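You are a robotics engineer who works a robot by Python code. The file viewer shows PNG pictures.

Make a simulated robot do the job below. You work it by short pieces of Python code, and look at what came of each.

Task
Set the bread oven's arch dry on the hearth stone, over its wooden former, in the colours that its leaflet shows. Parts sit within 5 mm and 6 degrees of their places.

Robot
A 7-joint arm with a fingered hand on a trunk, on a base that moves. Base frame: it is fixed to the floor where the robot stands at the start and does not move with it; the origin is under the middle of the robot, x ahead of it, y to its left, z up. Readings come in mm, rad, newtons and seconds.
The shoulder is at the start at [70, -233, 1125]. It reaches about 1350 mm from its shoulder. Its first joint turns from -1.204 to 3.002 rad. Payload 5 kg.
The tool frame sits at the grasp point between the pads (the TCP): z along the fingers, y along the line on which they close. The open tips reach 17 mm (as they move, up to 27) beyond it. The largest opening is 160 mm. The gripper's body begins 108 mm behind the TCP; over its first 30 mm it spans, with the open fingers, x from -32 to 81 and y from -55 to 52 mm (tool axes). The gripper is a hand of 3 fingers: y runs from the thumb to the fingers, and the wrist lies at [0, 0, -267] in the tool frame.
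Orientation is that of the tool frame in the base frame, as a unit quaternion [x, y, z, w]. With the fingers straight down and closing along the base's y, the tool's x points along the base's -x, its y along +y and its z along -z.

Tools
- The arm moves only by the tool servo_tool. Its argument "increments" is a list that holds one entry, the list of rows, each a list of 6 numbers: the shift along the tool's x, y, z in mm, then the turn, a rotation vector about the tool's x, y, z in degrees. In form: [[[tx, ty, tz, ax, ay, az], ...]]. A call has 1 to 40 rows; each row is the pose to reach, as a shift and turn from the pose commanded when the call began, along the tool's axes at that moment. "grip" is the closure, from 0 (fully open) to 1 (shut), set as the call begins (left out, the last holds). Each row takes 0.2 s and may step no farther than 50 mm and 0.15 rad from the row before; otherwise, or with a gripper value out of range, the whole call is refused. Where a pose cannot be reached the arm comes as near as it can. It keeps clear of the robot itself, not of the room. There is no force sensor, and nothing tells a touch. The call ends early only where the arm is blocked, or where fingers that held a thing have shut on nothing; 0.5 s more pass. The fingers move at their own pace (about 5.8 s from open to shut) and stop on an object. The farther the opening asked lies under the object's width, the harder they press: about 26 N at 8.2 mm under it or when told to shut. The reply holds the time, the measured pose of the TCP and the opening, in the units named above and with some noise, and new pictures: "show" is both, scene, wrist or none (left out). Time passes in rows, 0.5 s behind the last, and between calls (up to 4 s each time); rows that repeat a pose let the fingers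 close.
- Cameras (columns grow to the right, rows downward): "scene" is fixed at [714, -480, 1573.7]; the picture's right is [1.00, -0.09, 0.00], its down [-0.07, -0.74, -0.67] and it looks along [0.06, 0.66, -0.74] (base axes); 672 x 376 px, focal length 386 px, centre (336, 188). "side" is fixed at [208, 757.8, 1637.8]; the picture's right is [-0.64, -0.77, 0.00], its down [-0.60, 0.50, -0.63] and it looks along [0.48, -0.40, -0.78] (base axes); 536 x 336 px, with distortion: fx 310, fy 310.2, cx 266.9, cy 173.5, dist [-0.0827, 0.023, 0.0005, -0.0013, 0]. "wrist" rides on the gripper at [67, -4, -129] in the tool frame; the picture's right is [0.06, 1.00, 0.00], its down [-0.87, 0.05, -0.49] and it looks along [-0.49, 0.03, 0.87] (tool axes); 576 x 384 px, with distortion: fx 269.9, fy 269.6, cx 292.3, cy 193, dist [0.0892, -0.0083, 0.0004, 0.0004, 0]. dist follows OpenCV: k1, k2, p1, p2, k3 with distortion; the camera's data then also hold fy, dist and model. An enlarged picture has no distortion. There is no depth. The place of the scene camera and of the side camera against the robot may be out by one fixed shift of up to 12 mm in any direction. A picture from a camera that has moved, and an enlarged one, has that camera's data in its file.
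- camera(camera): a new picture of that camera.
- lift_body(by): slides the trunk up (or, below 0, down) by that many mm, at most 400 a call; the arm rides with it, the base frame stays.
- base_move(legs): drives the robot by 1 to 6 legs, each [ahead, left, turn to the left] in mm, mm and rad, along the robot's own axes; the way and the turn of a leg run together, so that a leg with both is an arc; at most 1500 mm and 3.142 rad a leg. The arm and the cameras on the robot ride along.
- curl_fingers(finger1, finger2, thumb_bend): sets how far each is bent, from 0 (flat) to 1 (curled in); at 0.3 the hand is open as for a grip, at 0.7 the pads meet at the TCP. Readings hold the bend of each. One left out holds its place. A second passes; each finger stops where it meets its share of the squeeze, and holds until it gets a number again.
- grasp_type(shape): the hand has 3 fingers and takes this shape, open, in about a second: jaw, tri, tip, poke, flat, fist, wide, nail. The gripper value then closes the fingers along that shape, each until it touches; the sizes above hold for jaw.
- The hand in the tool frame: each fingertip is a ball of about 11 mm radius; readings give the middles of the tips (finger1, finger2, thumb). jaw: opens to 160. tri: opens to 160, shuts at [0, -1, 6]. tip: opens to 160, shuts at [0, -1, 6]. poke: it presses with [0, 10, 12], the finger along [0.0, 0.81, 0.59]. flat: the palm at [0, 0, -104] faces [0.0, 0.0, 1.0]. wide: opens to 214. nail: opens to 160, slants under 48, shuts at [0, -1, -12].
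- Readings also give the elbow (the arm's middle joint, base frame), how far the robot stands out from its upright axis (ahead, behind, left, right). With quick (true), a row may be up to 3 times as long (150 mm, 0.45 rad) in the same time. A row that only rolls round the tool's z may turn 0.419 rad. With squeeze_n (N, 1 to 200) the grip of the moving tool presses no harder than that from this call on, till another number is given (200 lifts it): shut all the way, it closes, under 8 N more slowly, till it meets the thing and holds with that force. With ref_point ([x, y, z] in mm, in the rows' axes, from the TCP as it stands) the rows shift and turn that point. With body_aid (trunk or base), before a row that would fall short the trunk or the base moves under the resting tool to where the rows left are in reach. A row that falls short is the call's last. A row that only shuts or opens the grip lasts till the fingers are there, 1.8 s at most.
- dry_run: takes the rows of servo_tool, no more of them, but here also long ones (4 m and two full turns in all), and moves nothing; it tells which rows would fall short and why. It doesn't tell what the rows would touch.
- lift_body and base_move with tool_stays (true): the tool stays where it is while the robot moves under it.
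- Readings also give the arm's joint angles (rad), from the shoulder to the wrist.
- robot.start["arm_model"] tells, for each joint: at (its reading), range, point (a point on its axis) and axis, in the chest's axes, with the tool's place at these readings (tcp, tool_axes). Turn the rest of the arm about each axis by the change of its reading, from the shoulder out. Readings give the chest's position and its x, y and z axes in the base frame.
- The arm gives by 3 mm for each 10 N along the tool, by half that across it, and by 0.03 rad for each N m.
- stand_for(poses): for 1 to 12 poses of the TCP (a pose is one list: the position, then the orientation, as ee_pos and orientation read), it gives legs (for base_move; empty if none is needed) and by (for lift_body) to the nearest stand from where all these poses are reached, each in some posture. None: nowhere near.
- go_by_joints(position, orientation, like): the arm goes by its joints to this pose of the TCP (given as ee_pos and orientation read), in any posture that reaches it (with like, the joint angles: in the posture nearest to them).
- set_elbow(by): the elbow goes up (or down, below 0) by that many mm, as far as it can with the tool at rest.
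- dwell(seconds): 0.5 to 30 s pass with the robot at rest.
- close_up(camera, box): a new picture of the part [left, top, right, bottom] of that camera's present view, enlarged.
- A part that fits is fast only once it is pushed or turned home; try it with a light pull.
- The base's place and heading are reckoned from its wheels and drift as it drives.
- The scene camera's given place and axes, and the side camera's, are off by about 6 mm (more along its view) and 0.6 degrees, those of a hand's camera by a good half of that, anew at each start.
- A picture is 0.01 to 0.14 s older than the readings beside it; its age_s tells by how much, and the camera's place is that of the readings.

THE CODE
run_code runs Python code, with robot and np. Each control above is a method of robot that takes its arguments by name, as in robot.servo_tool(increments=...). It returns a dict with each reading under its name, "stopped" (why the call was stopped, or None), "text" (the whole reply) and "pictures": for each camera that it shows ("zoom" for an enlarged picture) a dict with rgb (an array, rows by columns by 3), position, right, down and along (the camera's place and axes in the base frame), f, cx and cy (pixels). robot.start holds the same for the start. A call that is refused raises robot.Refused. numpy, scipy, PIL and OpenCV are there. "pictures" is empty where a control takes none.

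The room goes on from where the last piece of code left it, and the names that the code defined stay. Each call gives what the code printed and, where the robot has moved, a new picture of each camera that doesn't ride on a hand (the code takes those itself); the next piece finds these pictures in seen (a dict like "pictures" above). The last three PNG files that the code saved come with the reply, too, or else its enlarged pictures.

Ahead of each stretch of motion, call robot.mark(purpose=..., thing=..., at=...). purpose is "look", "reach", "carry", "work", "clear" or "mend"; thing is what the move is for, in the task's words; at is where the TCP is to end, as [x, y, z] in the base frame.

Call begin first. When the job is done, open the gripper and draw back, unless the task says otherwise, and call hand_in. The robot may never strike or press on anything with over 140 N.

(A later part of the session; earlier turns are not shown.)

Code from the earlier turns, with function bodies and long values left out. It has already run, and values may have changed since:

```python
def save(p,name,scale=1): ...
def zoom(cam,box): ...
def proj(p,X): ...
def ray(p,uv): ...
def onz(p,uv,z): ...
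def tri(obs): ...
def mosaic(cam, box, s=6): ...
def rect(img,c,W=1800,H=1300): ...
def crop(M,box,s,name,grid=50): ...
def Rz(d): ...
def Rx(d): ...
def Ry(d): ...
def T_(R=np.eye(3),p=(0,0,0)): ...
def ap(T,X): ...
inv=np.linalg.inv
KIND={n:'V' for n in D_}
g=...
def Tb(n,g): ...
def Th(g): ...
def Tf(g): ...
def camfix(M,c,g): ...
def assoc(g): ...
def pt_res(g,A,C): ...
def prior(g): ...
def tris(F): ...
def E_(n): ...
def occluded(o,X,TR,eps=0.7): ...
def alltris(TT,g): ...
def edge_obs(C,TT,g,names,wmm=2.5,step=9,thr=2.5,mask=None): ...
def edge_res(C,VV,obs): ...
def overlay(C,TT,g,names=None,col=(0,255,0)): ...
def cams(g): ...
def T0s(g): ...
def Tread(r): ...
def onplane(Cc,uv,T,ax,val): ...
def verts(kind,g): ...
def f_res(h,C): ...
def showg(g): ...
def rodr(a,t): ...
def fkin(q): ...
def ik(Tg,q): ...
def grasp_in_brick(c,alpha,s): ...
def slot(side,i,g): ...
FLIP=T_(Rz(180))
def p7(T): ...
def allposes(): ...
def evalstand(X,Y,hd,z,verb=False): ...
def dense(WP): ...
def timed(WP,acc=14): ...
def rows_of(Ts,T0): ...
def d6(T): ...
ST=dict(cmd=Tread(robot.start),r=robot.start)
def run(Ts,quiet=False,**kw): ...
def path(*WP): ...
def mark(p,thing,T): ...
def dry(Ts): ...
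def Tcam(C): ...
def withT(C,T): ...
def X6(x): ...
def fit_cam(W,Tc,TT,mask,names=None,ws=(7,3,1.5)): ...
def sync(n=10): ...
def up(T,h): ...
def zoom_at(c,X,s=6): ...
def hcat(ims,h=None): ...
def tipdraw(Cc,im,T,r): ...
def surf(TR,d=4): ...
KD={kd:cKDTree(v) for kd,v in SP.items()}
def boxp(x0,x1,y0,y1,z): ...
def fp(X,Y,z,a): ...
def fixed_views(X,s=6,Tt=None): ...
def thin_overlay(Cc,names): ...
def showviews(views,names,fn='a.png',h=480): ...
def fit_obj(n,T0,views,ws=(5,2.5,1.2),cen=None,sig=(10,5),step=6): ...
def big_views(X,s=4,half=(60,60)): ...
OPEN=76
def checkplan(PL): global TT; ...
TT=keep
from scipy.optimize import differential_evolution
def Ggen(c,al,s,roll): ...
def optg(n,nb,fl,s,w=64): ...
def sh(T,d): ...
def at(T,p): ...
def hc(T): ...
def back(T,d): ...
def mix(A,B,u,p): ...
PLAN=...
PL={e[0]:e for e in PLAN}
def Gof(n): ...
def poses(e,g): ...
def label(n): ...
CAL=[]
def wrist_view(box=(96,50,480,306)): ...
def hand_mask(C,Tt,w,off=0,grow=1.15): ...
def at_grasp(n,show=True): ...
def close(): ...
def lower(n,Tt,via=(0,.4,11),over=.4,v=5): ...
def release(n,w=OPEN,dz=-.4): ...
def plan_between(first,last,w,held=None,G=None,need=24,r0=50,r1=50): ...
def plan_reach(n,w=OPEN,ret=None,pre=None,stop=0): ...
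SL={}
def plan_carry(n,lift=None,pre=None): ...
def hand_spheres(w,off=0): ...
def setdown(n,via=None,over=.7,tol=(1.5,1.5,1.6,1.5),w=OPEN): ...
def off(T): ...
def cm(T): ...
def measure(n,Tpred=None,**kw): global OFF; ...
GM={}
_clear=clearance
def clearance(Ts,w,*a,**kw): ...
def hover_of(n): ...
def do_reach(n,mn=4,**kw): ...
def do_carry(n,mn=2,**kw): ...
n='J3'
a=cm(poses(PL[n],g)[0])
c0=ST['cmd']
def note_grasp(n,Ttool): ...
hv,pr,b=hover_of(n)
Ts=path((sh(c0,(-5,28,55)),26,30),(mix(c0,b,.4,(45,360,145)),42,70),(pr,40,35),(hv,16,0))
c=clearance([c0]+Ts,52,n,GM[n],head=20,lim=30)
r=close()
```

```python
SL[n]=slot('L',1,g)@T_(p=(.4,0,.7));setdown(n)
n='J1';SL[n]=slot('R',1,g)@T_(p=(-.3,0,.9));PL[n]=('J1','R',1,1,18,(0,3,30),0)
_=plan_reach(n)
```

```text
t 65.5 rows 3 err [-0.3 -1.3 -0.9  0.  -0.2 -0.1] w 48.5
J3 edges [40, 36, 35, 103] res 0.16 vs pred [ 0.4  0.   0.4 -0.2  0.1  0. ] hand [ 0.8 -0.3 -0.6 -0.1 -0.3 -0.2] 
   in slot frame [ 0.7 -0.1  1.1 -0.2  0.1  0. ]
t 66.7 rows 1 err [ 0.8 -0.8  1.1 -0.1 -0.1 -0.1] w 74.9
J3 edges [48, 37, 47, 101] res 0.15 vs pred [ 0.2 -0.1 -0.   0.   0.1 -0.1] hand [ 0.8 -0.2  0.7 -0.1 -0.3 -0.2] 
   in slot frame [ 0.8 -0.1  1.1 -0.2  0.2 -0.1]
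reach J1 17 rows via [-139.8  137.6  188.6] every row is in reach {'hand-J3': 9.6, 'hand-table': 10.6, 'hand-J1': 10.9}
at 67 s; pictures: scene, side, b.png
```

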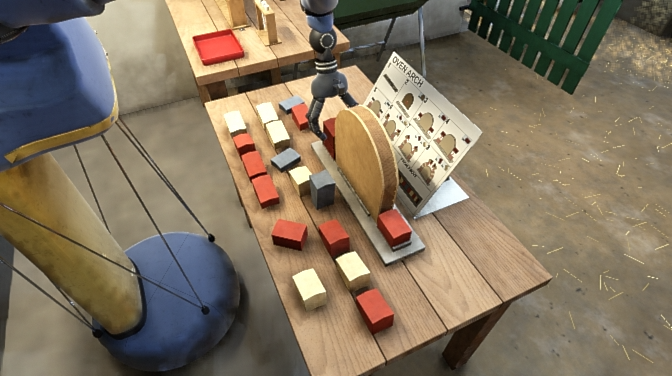

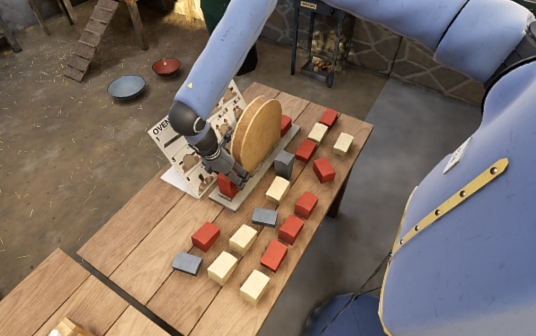

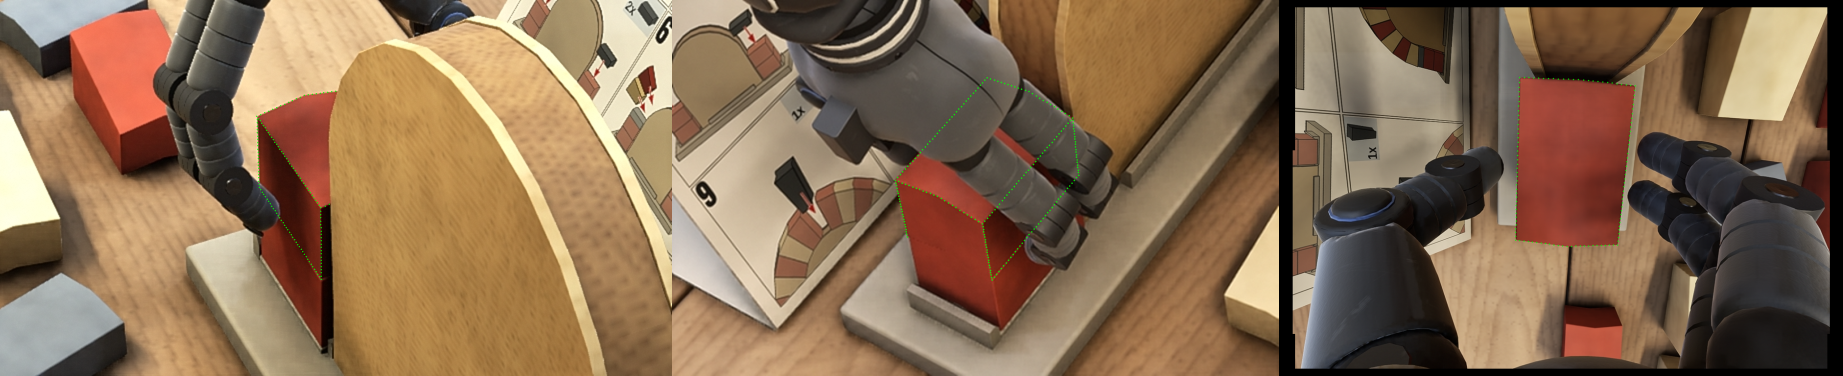

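```python
def do_reach(n,mn=4,**kw):
    Ts,c,d=plan_reach(n,**kw);assert c>=mn and d.startswith('every row'),'check'
    mark('reach',label(n),cm(poses(PL[n],g)[0]));run(Ts,grip=1-kw.get('w',OPEN)/160);Ttool=at_grasp(n)
    if not kw.get('stop'): note_grasp(n,Ttool)
    return Ttool
def hover_ok(n,lim=4):
    d=d6(inv(SL[n])@TT[n]);i=PL[n][2];h=(0,4,11) if i<3 else (0,7,8)
    assert abs(d[:3]-h).max()<lim and abs(d[3:]).max()<2.5,d
SL[n]=slot('R',1,g)@T_(p=(-.3,0,1.1))
do_reach(n);do_carry(n);hover_ok(n);setdown(n)
```

```text
reach J1 17 rows via [-139.8  137.6  188.6] every row is in reach {'hand-J3': 9.6, 'hand-table': 10.6, 'hand-J1': 10.9}
t 70.4 rows 17 err [ 0.2 -1.9 -0.6 -0.2 -0.2  0.2] w 75.1
J1 ([48], 0.09) tool(model)-cmd, hearth axes [ 3.8  2.6 -2.2] rot [-0.2 -0.4 -0.2]
   grasp offset [-0.6  0.6 -1.1]
carry J1 16 rows via None every row is in reach {'held-F': 8.2, 'hand-table': 10.1, 'held-J4': 10.4}
t 72.2 rows 1 err [ 0.2 -1.6 -0.3 -0.1 -0.2  0.2] w 48.4
t 75.9 rows 16 err [ 0.3 -0.5  0.  -0.1 -0.3  0.1] w 48.9
J1 edges [35, 44, 46, 109] res 0.13 vs pred [-0.2  1.1  0.4  0.1 -0.1 -0.1] hand [ 1.1 -0.5 -0.4 -0.1 -0.2 -0. ] 
   in slot frame [-0.4  5.2 12.5  0.1 -0.1 -0.1]
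t 77.0 rows 3 err [-0.1 -0.9 -0.3 -0.  -0.1  0.1] w 48.9
J1 edges [36, 41, 46, 106] res 0.17 vs pred [-0.   0.3 -0.   0.1 -0.  -0.1] hand [ 1.  -0.4 -1.  -0.1 -0.2  0.1] 
   in slot frame [-0.3  0.3  1.1  0.1 -0.  -0.1]
t 78.1 rows 1 err [ 0.5 -0.   2.  -0.  -0.1  0.1] w 75.0
J1 edges [37, 49, 58, 107] res 0.16 vs pred [-0.  -0.  -0.   0.  -0.1  0. ] hand [ 1.  -0.7  0.6 -0.1 -0.2  0.1] 
   in slot frame [-0.3  0.4  1.   0.1 -0.1 -0. ]
at 78 s; pictures: scene, side, a.png, b.png
```

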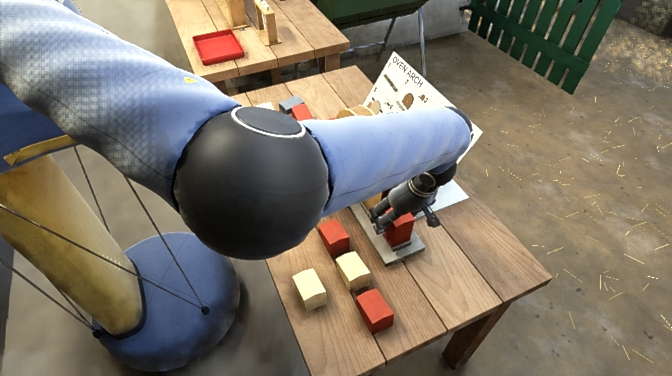

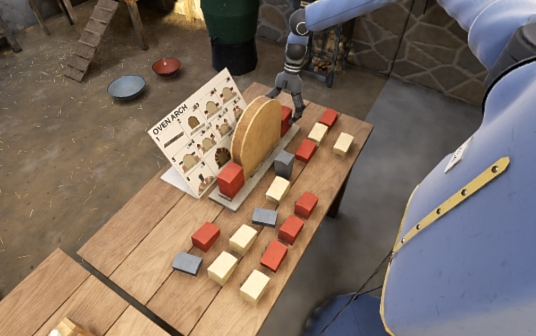

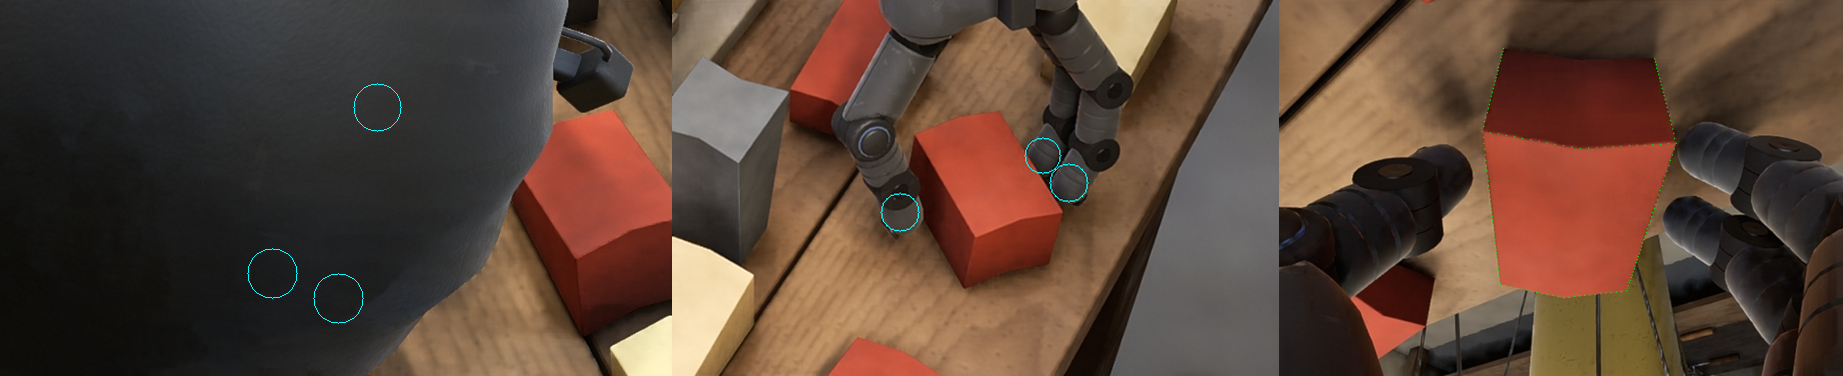

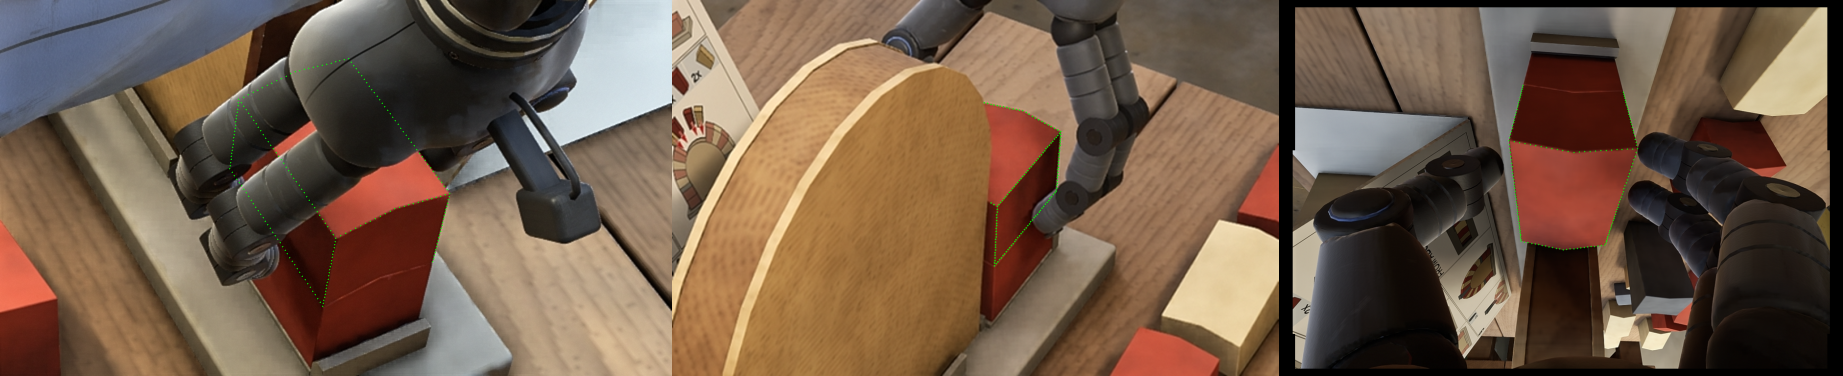

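```python
def optg(n,nb,fl,s,w,yb,ab):
    B=Tb(n,g)@(FLIP if fl else np.eye(4));S=hand_spheres(w,-1)[:45];S2=hand_spheres(51,-1)[:45]
    def f(x,v=False):
        G=Ggen((x[0],x[1],x[2]),x[3],s,x[4]);T=B@G
        X=np.concatenate([ap(T@T_(p=(0,0,-h)),S[:,:3]) for h in(0,8,16,30)]);rr=np.tile(S[:,3],4)
        cc=[(KD[KIND[m]].query(ap(inv(TT[m]),X))[0]-rr).min() for m in nb+[n]]
        tp=ap(G,np.r_[S[[0,15,30],:3],S2[[0,15,30],:3]])
        pen=np.maximum(0,12.5-tp[:,2]).sum()+np.maximum(0,tp[3:,2]-15.5).sum()
        if v: return np.array(cc),tp[3:,2]
        return -min(cc)+3*pen+.02*abs(x[1])
    o=differential_evolution(f,[(-4,4),yb,(15,21),ab,(-4,4)],maxiter=30,popsize=8,seed=0,polish=False)
    print(n,w,o.x,f(o.x,True));return o.x
xI1=optg('I1',['C4','C5','R2'],1,1,63,(8,20),(-5,8));xI2=optg('I2',['R5'],0,-1,60,(8,20),(0,8));optg('I2',['R5'],0,-1,64,(8,20),(0,8));
```

```text
I1 63 [ 1.1 18.7 17.7 -1.   1.2] (array([ 4.4,  4.2, 12.7,  4.2]), array([13.2, 12.7, 15.5]))
I2 60 [-1.7 19.9 18.2  5.5 -0.3] (array([2.2, 2.1]), array([15.5, 12.6, 15.4]))
I2 64 [-3.3 20.  18.2  5.2 -0.4] (array([2.6, 2.6]), array([15.3, 12.6, 15.5]))
at 78 s; pictures: none, as the robot has not moved
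```

```python
n='I1';PL[n]=('I1','R',2,1,float(xI1[3]),tuple(xI1[:3]+[0,0,.4]),float(xI1[4]));SL[n]=slot('R',2,g)@T_(p=(-.3,0,1.3))
Ttool=do_reach(n,stop=42,pre=[(up(cm(poses(PL[n],g)[0]),115),46,45)])
```

```text
reach I1 18 rows via [-167.6 -107.9  225.8] every row is in reach {'hand-J1': 10.8}
t 82.2 rows 18 err [-0.9 -1.  -0.2 -0.2  0.1 -0.3] w 75.5
I1 ([48], 0.08) tool(model)-cmd, hearth axes [ 1.4  1.3 -0.8] rot [-0.2  0.4 -0.4]
at 82 s; pictures: scene, side, a.png
```

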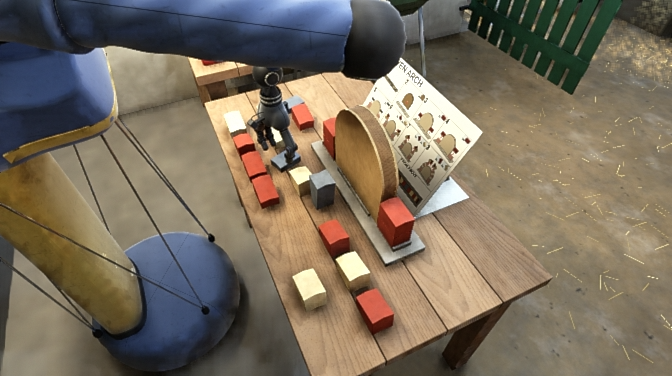

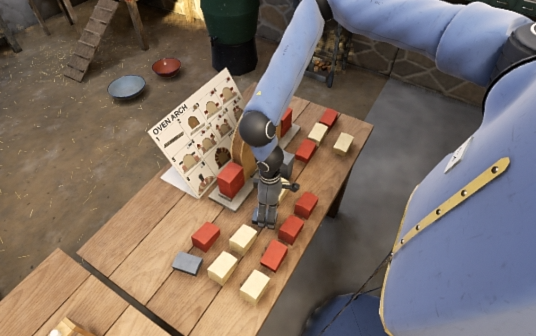

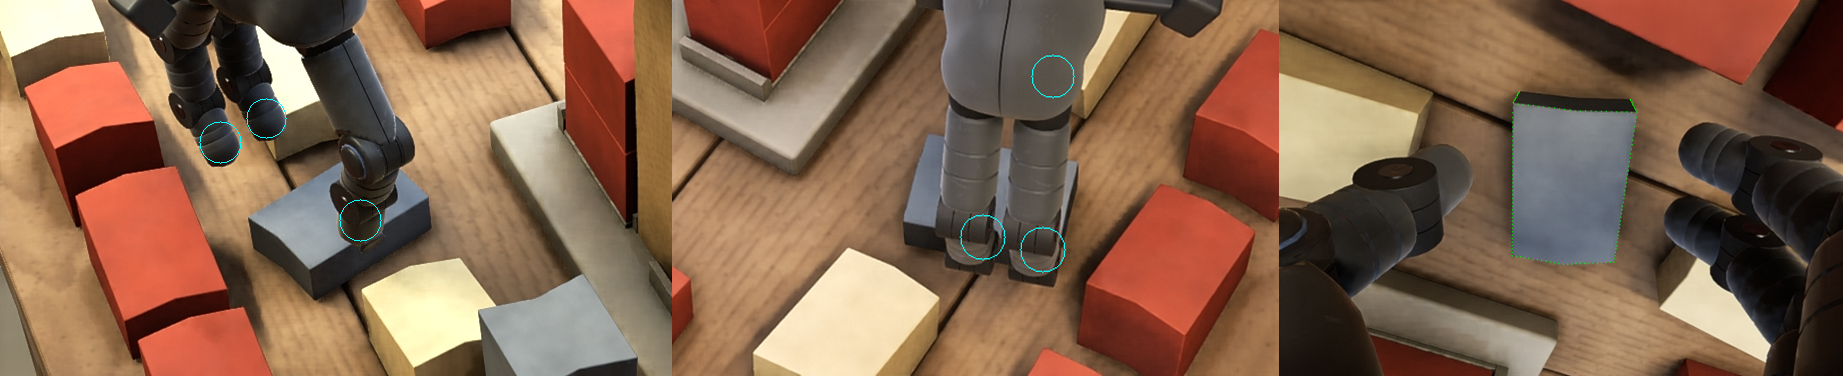

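```python
def final_reach(n,Ttool,w):
    a=poses(PL[n],g)[0];Te=T_(a[:3,:3],a[:3,3]-(Ttool[:3,3]-ST['cmd'][:3,3]))
    mark('reach',label(n),Te);r=run(path((back(Te,30),5,4),(Te,9,0)),grip=1-w/160);print(r['fingertips'])
    Ttool=at_grasp(n);note_grasp(n,Ttool);print(_clear([Ttool],r['gripper_width']))
final_reach(n,Ttool,63.5)
```

```text
t 83.7 rows 6 err [-0.5 -0.5  0.3 -0.2  0.2  0.3] w 63.6
[[15.6, 41.9, 5.6], [-15.1, 41.5, 5.6], [-0.4, -44.0, 4.7]]
I1 ([42], 0.19) tool(model)-cmd, hearth axes [ 1.1  1.4 -0.9] rot [-0.4  0.5 -0.1]
   grasp offset [ 0.2  0.3 -0.1]
{'hand-table': 2.1, 'hand-I1': 3.4, 'hand-C4': 4.3, 'hand-C5': 4.7, 'hand-R2': 12.5}
at 84 s; pictures: scene, side, a.png
```

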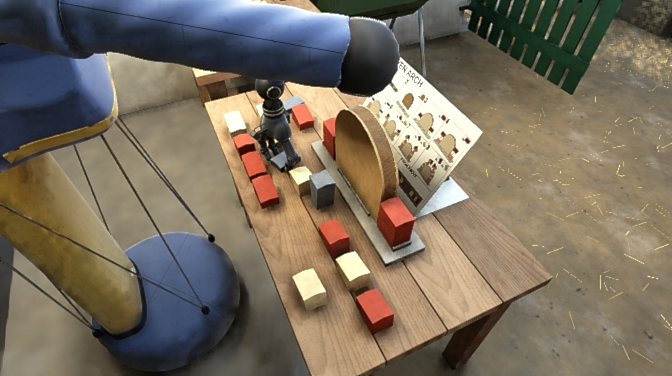

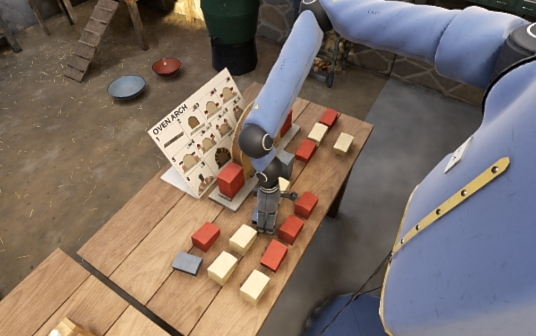

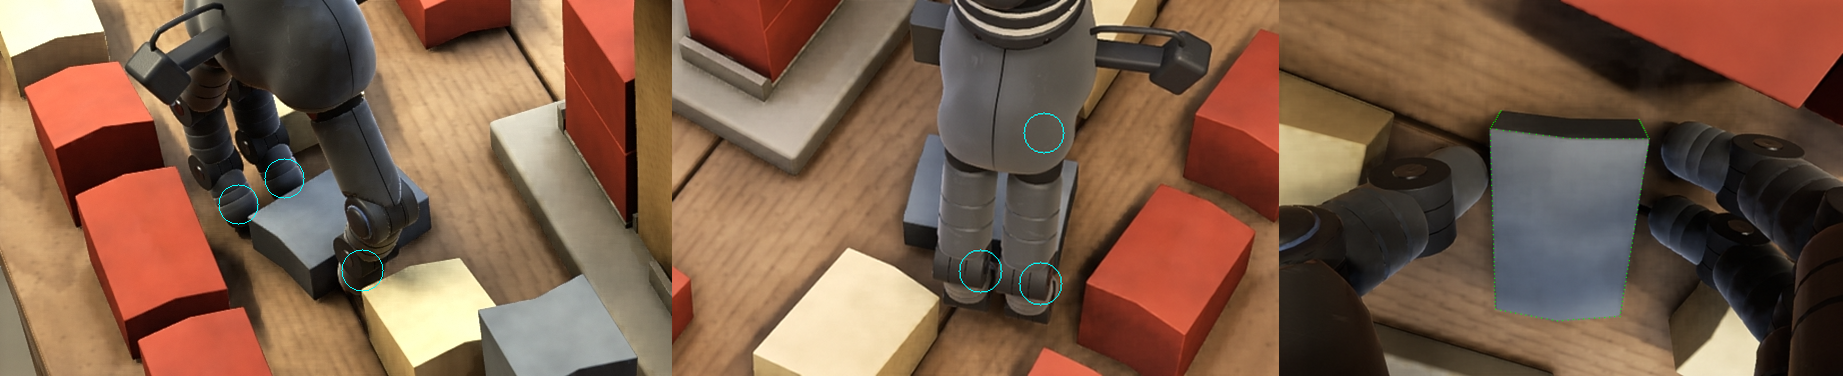

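```python
def hover_of(n):
    _,side,i=PL[n][:3];S=SL[n];G=GM.get(n,Gof(n))
    h,p=HOV(i),((0,30,50) if i<3 else (0,42,45))
    return cm(S@T_(p=h)@G),cm(S@T_(p=p)@G),cm(S@G)
def HOV(i): return (0,6,11) if i<3 else (0,8,9)
def hover_ok(n,lim=4):
    d=d6(inv(SL[n])@TT[n]);assert abs(d[:3]-HOV(PL[n][2])).max()<lim and abs(d[3:]).max()<2.5,d
def do_carry(n,mn=1,**kw):
    Ts,c,d=plan_carry(n,**kw);assert c>=mn and d.startswith('every row'),'check'
    r=close();assert 45<r['gripper_width']<53,r['text']
    Z,m=wrist_view();Tq,q=fit_obj(n,TT[n],[(withT(Z,CAL[-1][4]),m)],sig=(4,3));dd=d6(inv(TT[n])@Tq);print('   shift on closing',dd,r['fingertips']);assert abs(dd[3:]).max()<3
    mark('carry',label(n),hover_of(n)[2]);run(Ts);return measure(n)
do_carry(n,lift=[(up(ST['cmd'],125),26,55)]);hover_ok(n)
```

```text
carry I1 20 rows via None every row is in reach {'hand-table': 1.8, 'hand-C4': 4.5, 'held-F': 8.7, 'hand-C5': 8.9, 'held-J1': 11.5, 'hand-R2': 14.1}
t 85.0 rows 1 err [-0.8 -1.6  0.6 -0.1  0.1  0.3] w 49.6
   shift on closing [-1.8  0.4  0.7 -0.  -0.4 -0.4] [[14.9, 33.8, 5.6], [-15.0, 34.0, 5.5], [-0.2, -35.7, 4.3]]
t 90.0 rows 20 err [-0.4 -0.1 -0.2  0.   0.1  0. ] w 49.2
I1 edges [19, 32, 39, 148] res 0.16 vs pred [ 2.6 -1.   0.9  0.7  0.5 -0.3] hand [-0.6  0.7 -0.1 -0.   0.   0. ] 
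   in slot frame [ 2.1  5.2 13.2  0.7  0.5 -0.3]
at 90 s; pictures: scene, side, b.png
```

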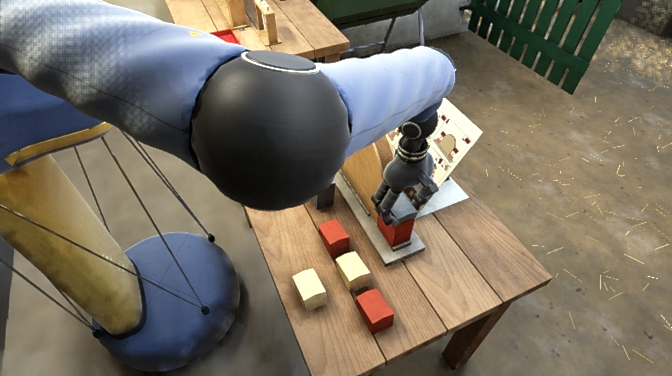

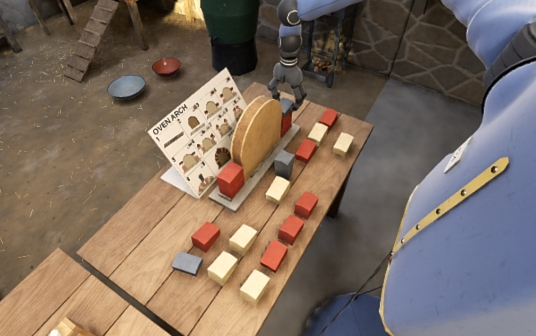

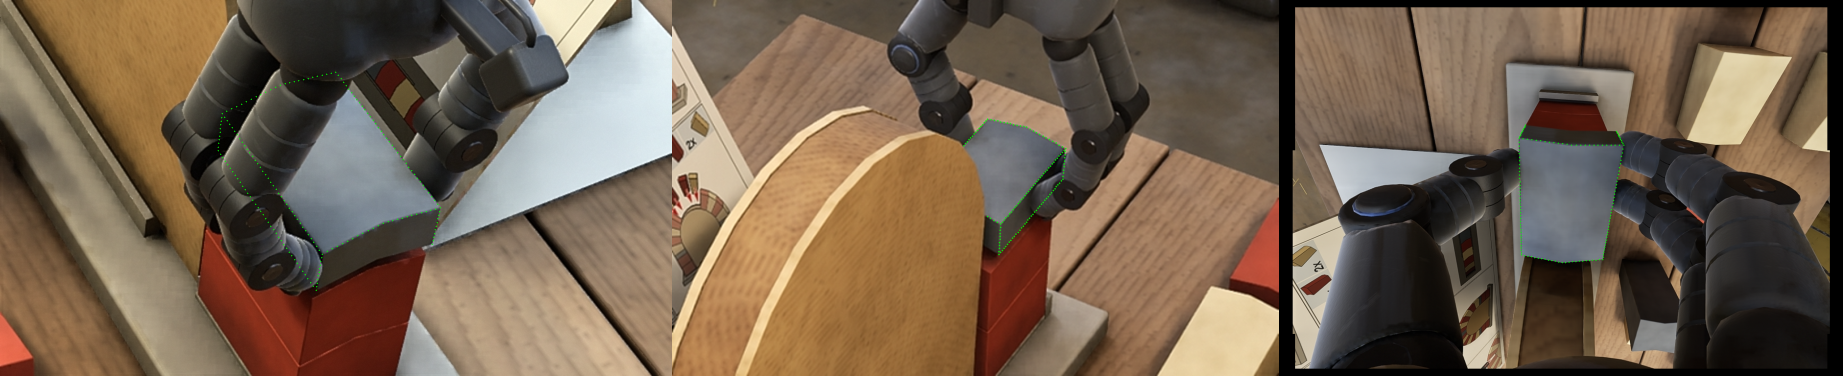

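```python
setdown(n)
n='I2';PL[n]=('I2','L',2,0,5.3,(-2.3,20,18.5),-.3);SL[n]=slot('L',2,g)@T_(p=(.5,0,1.3))
Ttool=do_reach(n,stop=42,ret=[(sh(ST['cmd'],(0,-25,70)),30,35)],pre=[(up(cm(poses(PL[n],g)[0]),115),46,45)])
```

```text
t 90.9 rows 3 err [-0.2 -0.9  0.3 -0.1  0.1 -0.2] w 49.2
I1 edges [18, 31, 35, 138] res 0.17 vs pred [-0.8  0.5 -0.  -0.1 -0.   0.1] hand [-0.  -0.3 -0.6 -0.   0.1 -0.2] 
   in slot frame [-1.1  0.5  1.3 -0.1 -0.   0.1]
t 92.1 rows 1 err [ 0.3 -0.2  0.1  0.   0.1 -0.2] w 75.1
I1 edges [34, 49, 55, 147] res 0.15 vs pred [ 0.2 -0.1 -0.   0.1 -0.3  0.2] hand [-0.4 -0.1 -0.4  0.   0.  -0.2] 
   in slot frame [-0.8  0.4  1.2  0.  -0.3  0.3]
reach I2 25 rows via [-177.1  -47.9  295.4] every row is in reach {'hand-I1': 10.1, 'hand-J1': 12.7}
t 97.5 rows 25 err [-1.2 -0.8  0.2  0.   0.1  0.2] w 75.7
I2 ([33], 0.06) tool(model)-cmd, hearth axes [0.8 3.4 0.3] rot [-0.1 -0.1  0. ]
at 97 s; pictures: scene, side, b.png, a.png
```

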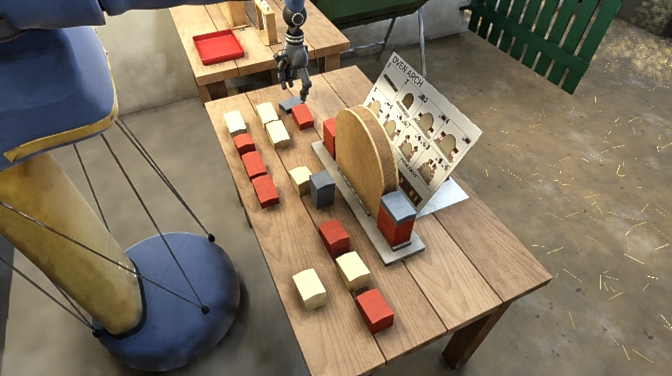

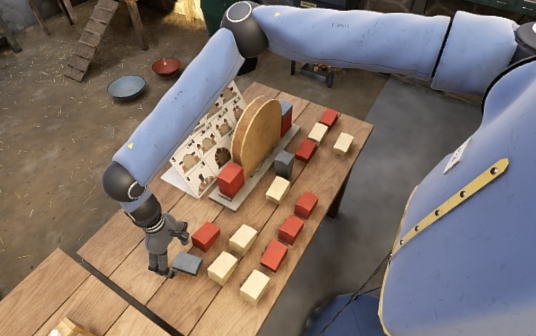

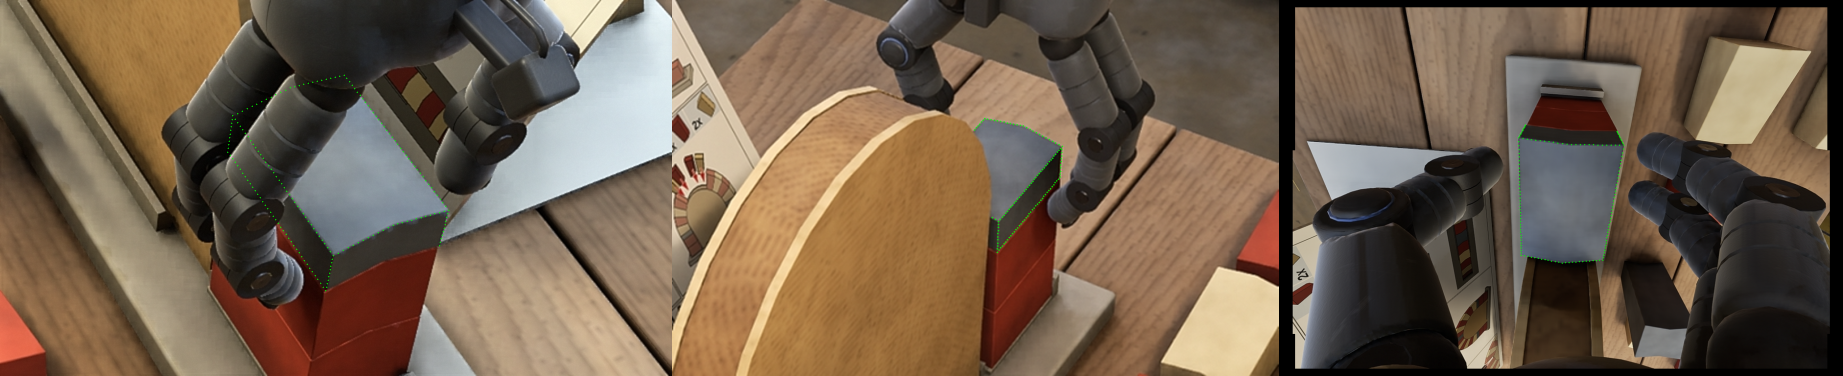

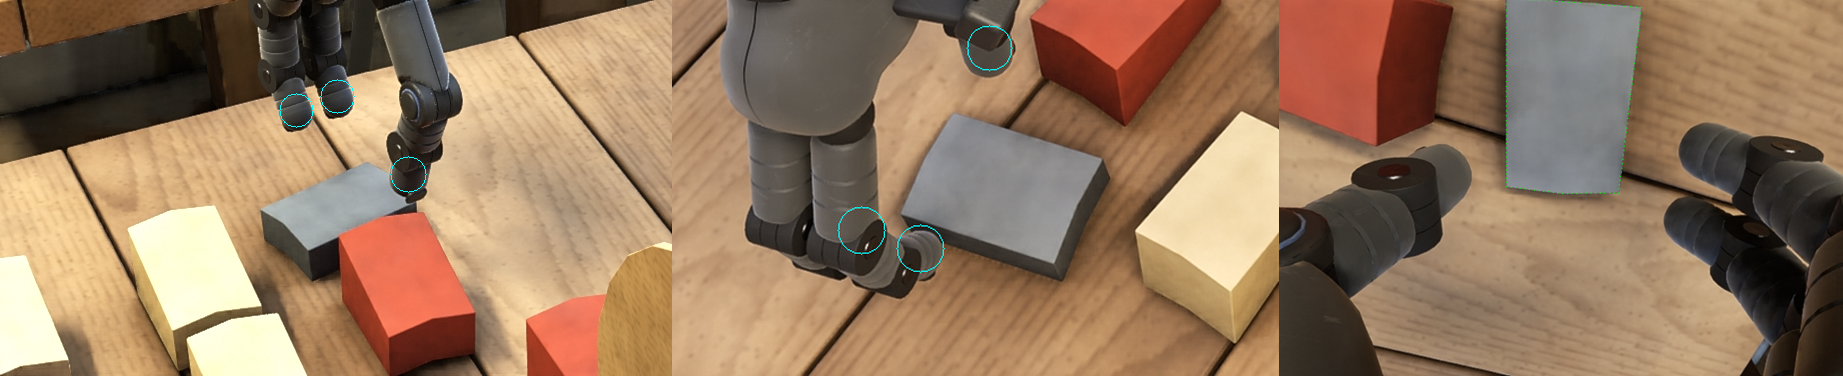

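```python
PL[n]=('I2','L',2,0,5.3,(-2.0,18.5,18.5),-.3)
final_reach(n,Ttool,63.5)
```

```text
t 99.8 rows 7 err [-0.5 -0.5  0.5  0.  -0.1  0.2] w 63.3
[[15.3, 42.4, 7.2], [-15.1, 42.1, 6.6], [0.3, -42.9, 4.0]]
I2 ([34], 0.13) tool(model)-cmd, hearth axes [ 1.   3.3 -0.9] rot [-0.4  0.2  0.1]
   grasp offset [ 0.1  0.1 -1.2]
{'hand-R5': 0.4, 'hand-table': 1.0, 'hand-I2': 2.6}
at 100 s; pictures: scene, side, a.png
```

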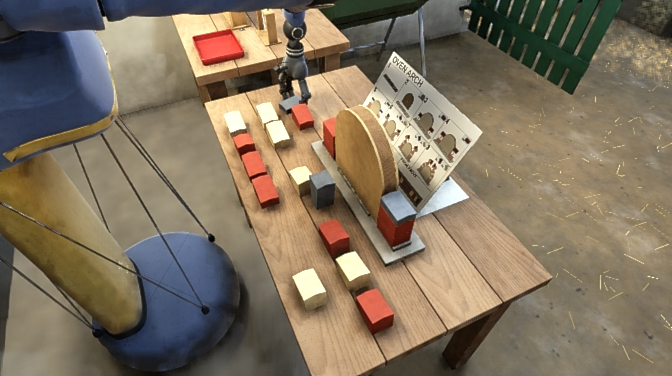

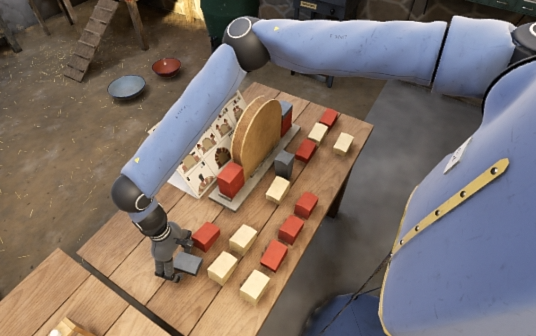

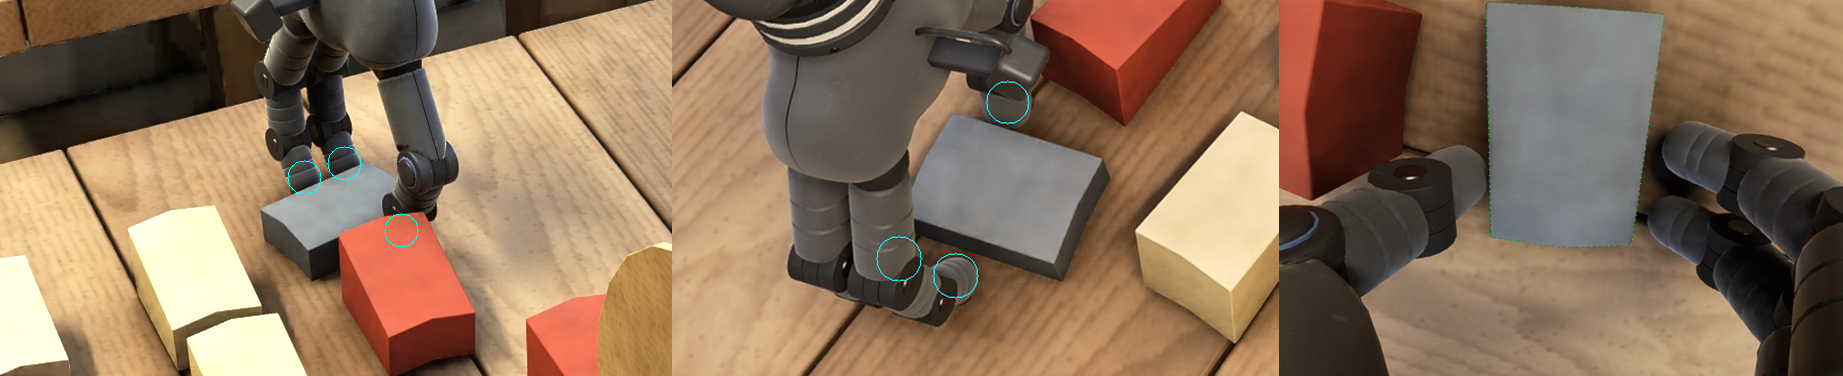

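```python
do_carry(n,mn=.5,lift=[(sh(ST['cmd'],(4,8,115)),26,55)]);hover_ok(n);setdown(n)
```

```text
carry I2 17 rows via None every row is in reach {'hand-table': 1.0, 'hand-R5': 3.6, 'held-F': 8.7, 'held-J3': 10.2, 'hand-J3': 15.6}
t 101.4 rows 1 err [-0.4 -0.9  1.  -0.1  0.   0.2] w 49.8
   shift on closing [ 0.3  0.1  0.6  0.2 -0.5 -0.3] [[15.5, 30.9, 5.9], [-15.2, 29.7, 5.9], [0.4, -38.7, 3.9]]
t 105.2 rows 17 err [ 0.8 -0.1 -1.4  0.1  0.   0.4] w 49.8
I2 edges [39, 22, 35, 188] res 0.20 vs pred [ 0.8 -1.1  0.7  0.9 -0.3 -0.4] hand [ 1.1 -0.4  0.   0.  -0.   0.2] 
   in slot frame [ 1.3  5.1 13.   0.9 -0.3 -0.4]
t 106.0 rows 3 err [ 0.7 -0.2 -0.  -0.2 -0.2  0.4] w 49.9
I2 edges [40, 22, 35, 176] res 0.19 vs pred [ 0.3  0.7 -0.  -0.1  0.1  0.1] hand [ 0.2 -0.6 -0.5 -0.3 -0.3  0.1] 
   in slot frame [ 0.8  0.7  1.3 -0.1  0.1  0.1]
t 107.2 rows 1 err [ 1.2 -1.1  0.7 -0.2 -0.2  0.4] w 75.3
I2 edges [50, 29, 50, 175] res 0.17 vs pred [ 0.1  0.   0.   0.  -0.1 -0.1] hand [ 0.4 -0.2  0.6 -0.3 -0.2  0.1] 
   in slot frame [ 0.9  0.7  1.3 -0.1  0.1  0. ]
at 107 s; pictures: scene, side, b.png
```

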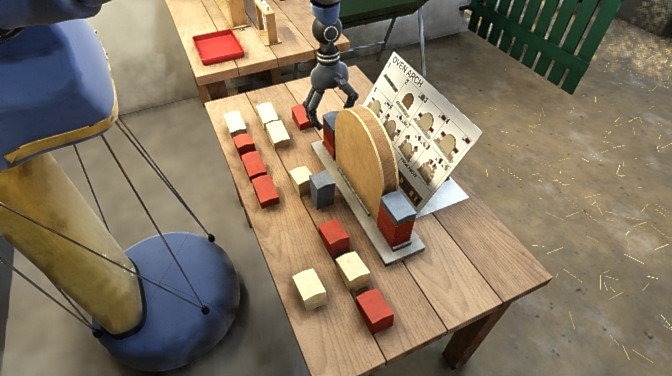

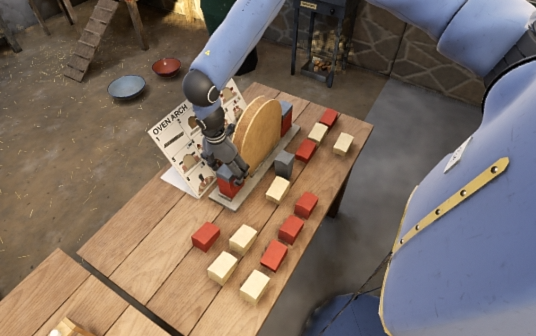

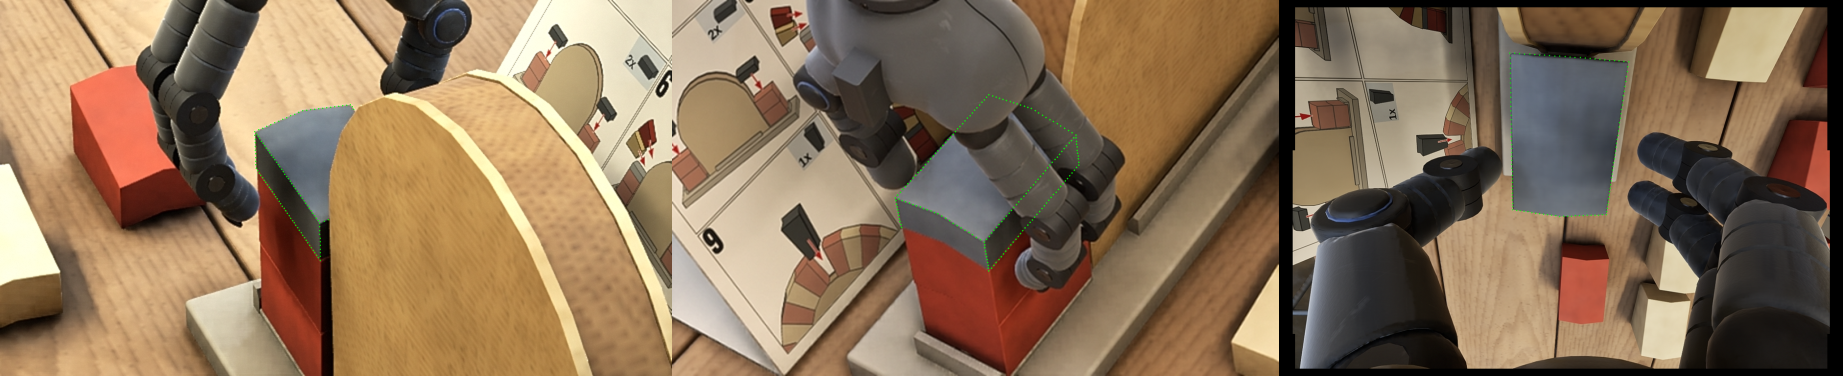

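```python
for e in PLAN[6:18]: PL[e[0]]=e[:5]+((0,4 if e[4]<34 else 7,28.5 if e[4]<34 else 29),0)
ZS=124.6;RR=141.3;TH=180/13
def slot(side,i,g):
    S=T_(Rz(0 if side=='L' else 180));Yc=180.8
    if i<3: return Th(g)@S@T_(p=(0,Yc,g['sh']+i*48))
    if i==9: return Th(g)@T_(p=(0,0,ZS+RR*np.cos(np.radians(TH/2))))
    return Th(g)@S@T_(Rx((i-3)*TH),(0,0,ZS))@T_(p=(0,RR+g['L']/2,0))
for m_ in('R5','C4','C5','C3'):
    Tq,q=fit_obj(m_,TT[m_],fixed_views(TT[m_][:3,3]+[0,0,25]),ws=(2.5,1.2));print(m_,q,d6(inv(TT[m_])@Tq))
n='C3';SL[n]=slot('L',3,g)@T_(p=(.7,0,0))
def retreat(n):
    _,side,i=PL[n][:3];S=slot(side,i,g);d=S[:3,:3]@np.array([0,25,70] if i<3 else [0,42,62]);return [(T_(p=d)@ST['cmd'],30,30)]
do_reach(n,ret=retreat('I2'));do_carry(n);hover_ok(n)
```

```text
R5 ([49, 76], 0.08) [ 0.1 -0.2 -0.1 -0.2 -0.2  0. ]
C4 ([73, 76], 0.15) [ 0.2  0.2  0.1  0.1 -0.1  0.1]
C5 ([61, 73], 0.09) [-0.2 -0.  -0.1 -0.   0.3  0.1]
C3 ([68, 76], 0.17) [ 0.2 -0.   0.1  0.  -0.3  0. ]
reach C3 14 rows via None every row is in reach {'hand-I2': 7.8, 'hand-C3': 10.9, 'hand-table': 11.0, 'hand-J3': 11.8, 'hand-C1': 11.9}
t 110.4 rows 14 err [ 0.4 -1.6  1.5 -0.1  0.  -0.1] w 75.4
C3 ([40], 0.19) tool(model)-cmd, hearth axes [ 1.9  3.  -1.8] rot [ 0.  -0.4  0.1]
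   grasp offset [ 0.7 -0.1 -1.1]
carry C3 13 rows via None every row is in reach {'held-I2': 8.3, 'held-F': 9.3, 'hand-table': 10.6}
t 112.3 rows 1 err [ 0.3 -1.1  1.3 -0.1  0.  -0.1] w 48.7
   shift on closing [-0.3 -0.2 -0.1 -0.2 -0.2  0.2] [[15.2, 35.0, 5.6], [-15.4, 35.2, 5.7], [-0.5, -35.6, 3.6]]
t 115.2 rows 13 err [ 1.7 -1.8  1.  -0.1 -0.1  0.1] w 48.2
C3 edges [39, 32, 36, 190] res 0.20 vs pred [-1.2 -0.3 -0.3  0.6 -0.2  0.5] hand [ 0.2 -0.1  0.2  0.  -0.1 -0.1] 
   in slot frame [-0.4  7.9  8.8  0.6 -0.2  0.5]
at 115 s; pictures: scene, side, a.png, b.png
```

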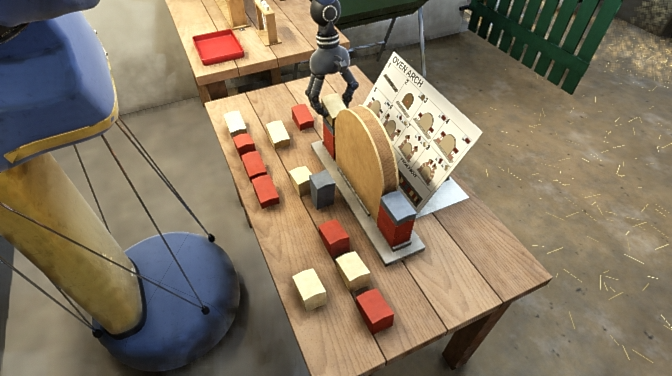

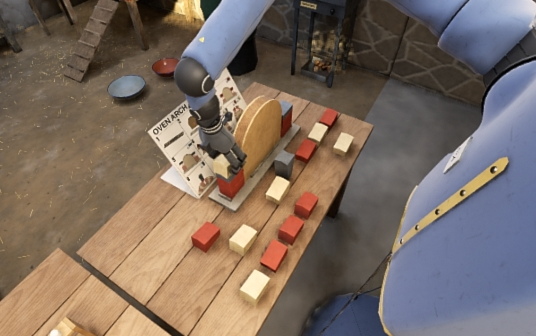

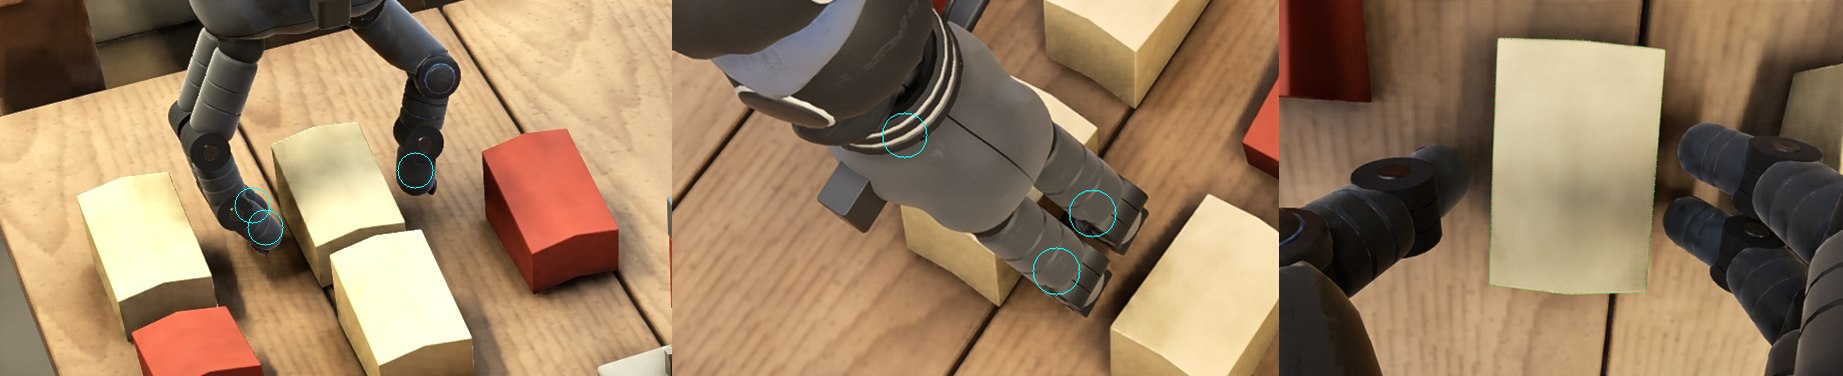

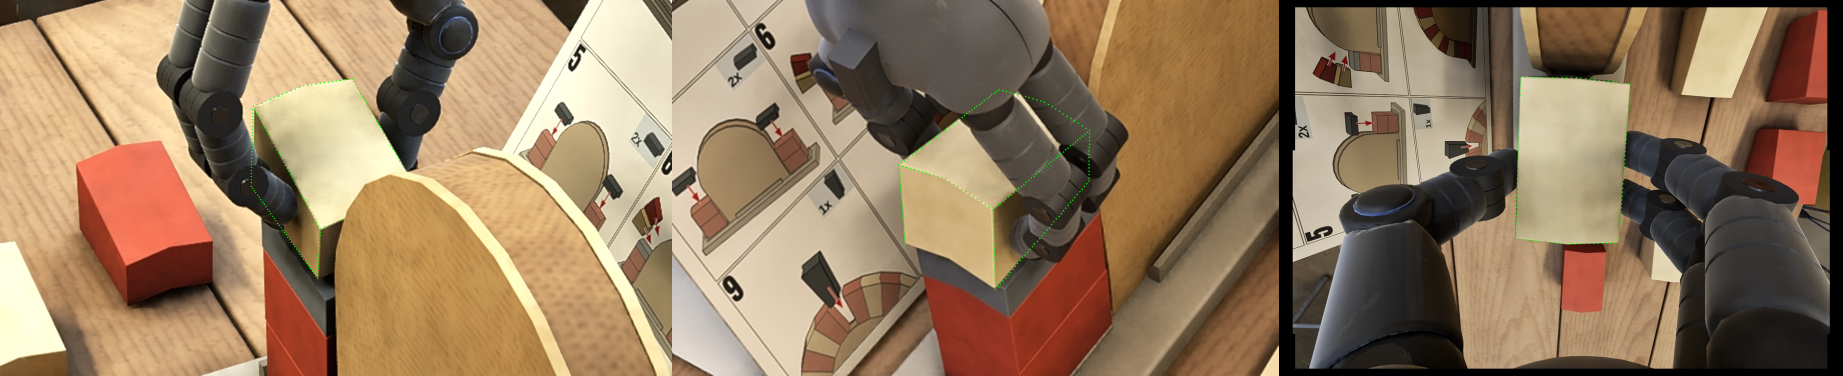

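```python
VIA=(0,1.2,3.5)
setdown(n,via=VIA)
n='C5';SL[n]=slot('R',3,g)@T_(p=(-.5,0,0))
do_reach(n,ret=retreat('C3'));do_carry(n,lift=[(up(ST['cmd'],135),28,55)]);hover_ok(n)
```

```text
t 116.1 rows 3 err [ 2.1 -0.  -0.3 -0.2 -0.2  0. ] w 48.2
C3 edges [42, 34, 36, 160] res 0.18 vs pred [ 0.2  0.2  0.5  0.3  0.  -0.2] hand [ 0.4 -0.3 -1.  -0.  -0.3 -0. ] 
   in slot frame [ 0.9  0.3  0.5  0.3  0.  -0.2]
t 117.3 rows 1 err [ 1.4  1.2  0.2 -0.  -0.2  0. ] w 75.0
C3 edges [57, 36, 51, 160] res 0.24 vs pred [ 0.2 -0.2 -0.5 -0.6  0.1 -0.4] hand [ 0.5  0.7  0.2  0.  -0.3 -0. ] 
   in slot frame [ 1.2 -0.1 -0.  -0.3  0.1 -0.5]
reach C5 15 rows via [-117.9  191.2  262.5] every row is in reach {'hand-C3': 10.3, 'hand-C5': 10.8, 'hand-table': 11.4, 'hand-R3': 13.8}
t 120.8 rows 15 err [ 1.8  0.3 -0.  -0.1 -0.3  0.2] w 75.3
C5 ([40], 0.07) tool(model)-cmd, hearth axes [ 2.2  0.9 -1.6] rot [-0.2 -0.3 -0.1]
   grasp offset [ 0.3  1.4 -0.4]
Traceback (most recent call last):
  File "code50", line 4, in <module>
    do_reach(n,ret=retreat('C3'));do_carry(n,lift=[(up(ST['cmd'],135),28,55)]);hover_ok(n)
                                  ~~~~~~~~^^^^^^^^^^^^^^^^^^^^^^^^^^^^^^^^^^^^
  File "code45", line 9, in do_carry
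    Ts,c,d=plan_carry(n,**kw);assert c>=mn and d.startswith('every row'),'check'
           ~~~~~~~~~~^^^^^^^^
  File "code34", line 11, in plan_carry
    Ts,p=plan_between(lift or [(up(c0,90),28,45)],pre+[(hv,16,0)],52,n,G,need=20,r0=70,r1=45)
         ~~~~~~~~~~~~^^^^^^^^^^^^^^^^^^^^^^^^^^^^^^^^^^^^^^^^^^^^^^^^^^^^^^^^^^^^^^^^^^^^^^^^
  File "code32", line 18, in plan_between
    raise RuntimeError(f'no path {best}')
RuntimeError: no path (17.5, {'held-K': 17.5}, array([-363.1,    9.9,  241.7]))
at 121 s; pictures: scene, side, b.png, a.png
```

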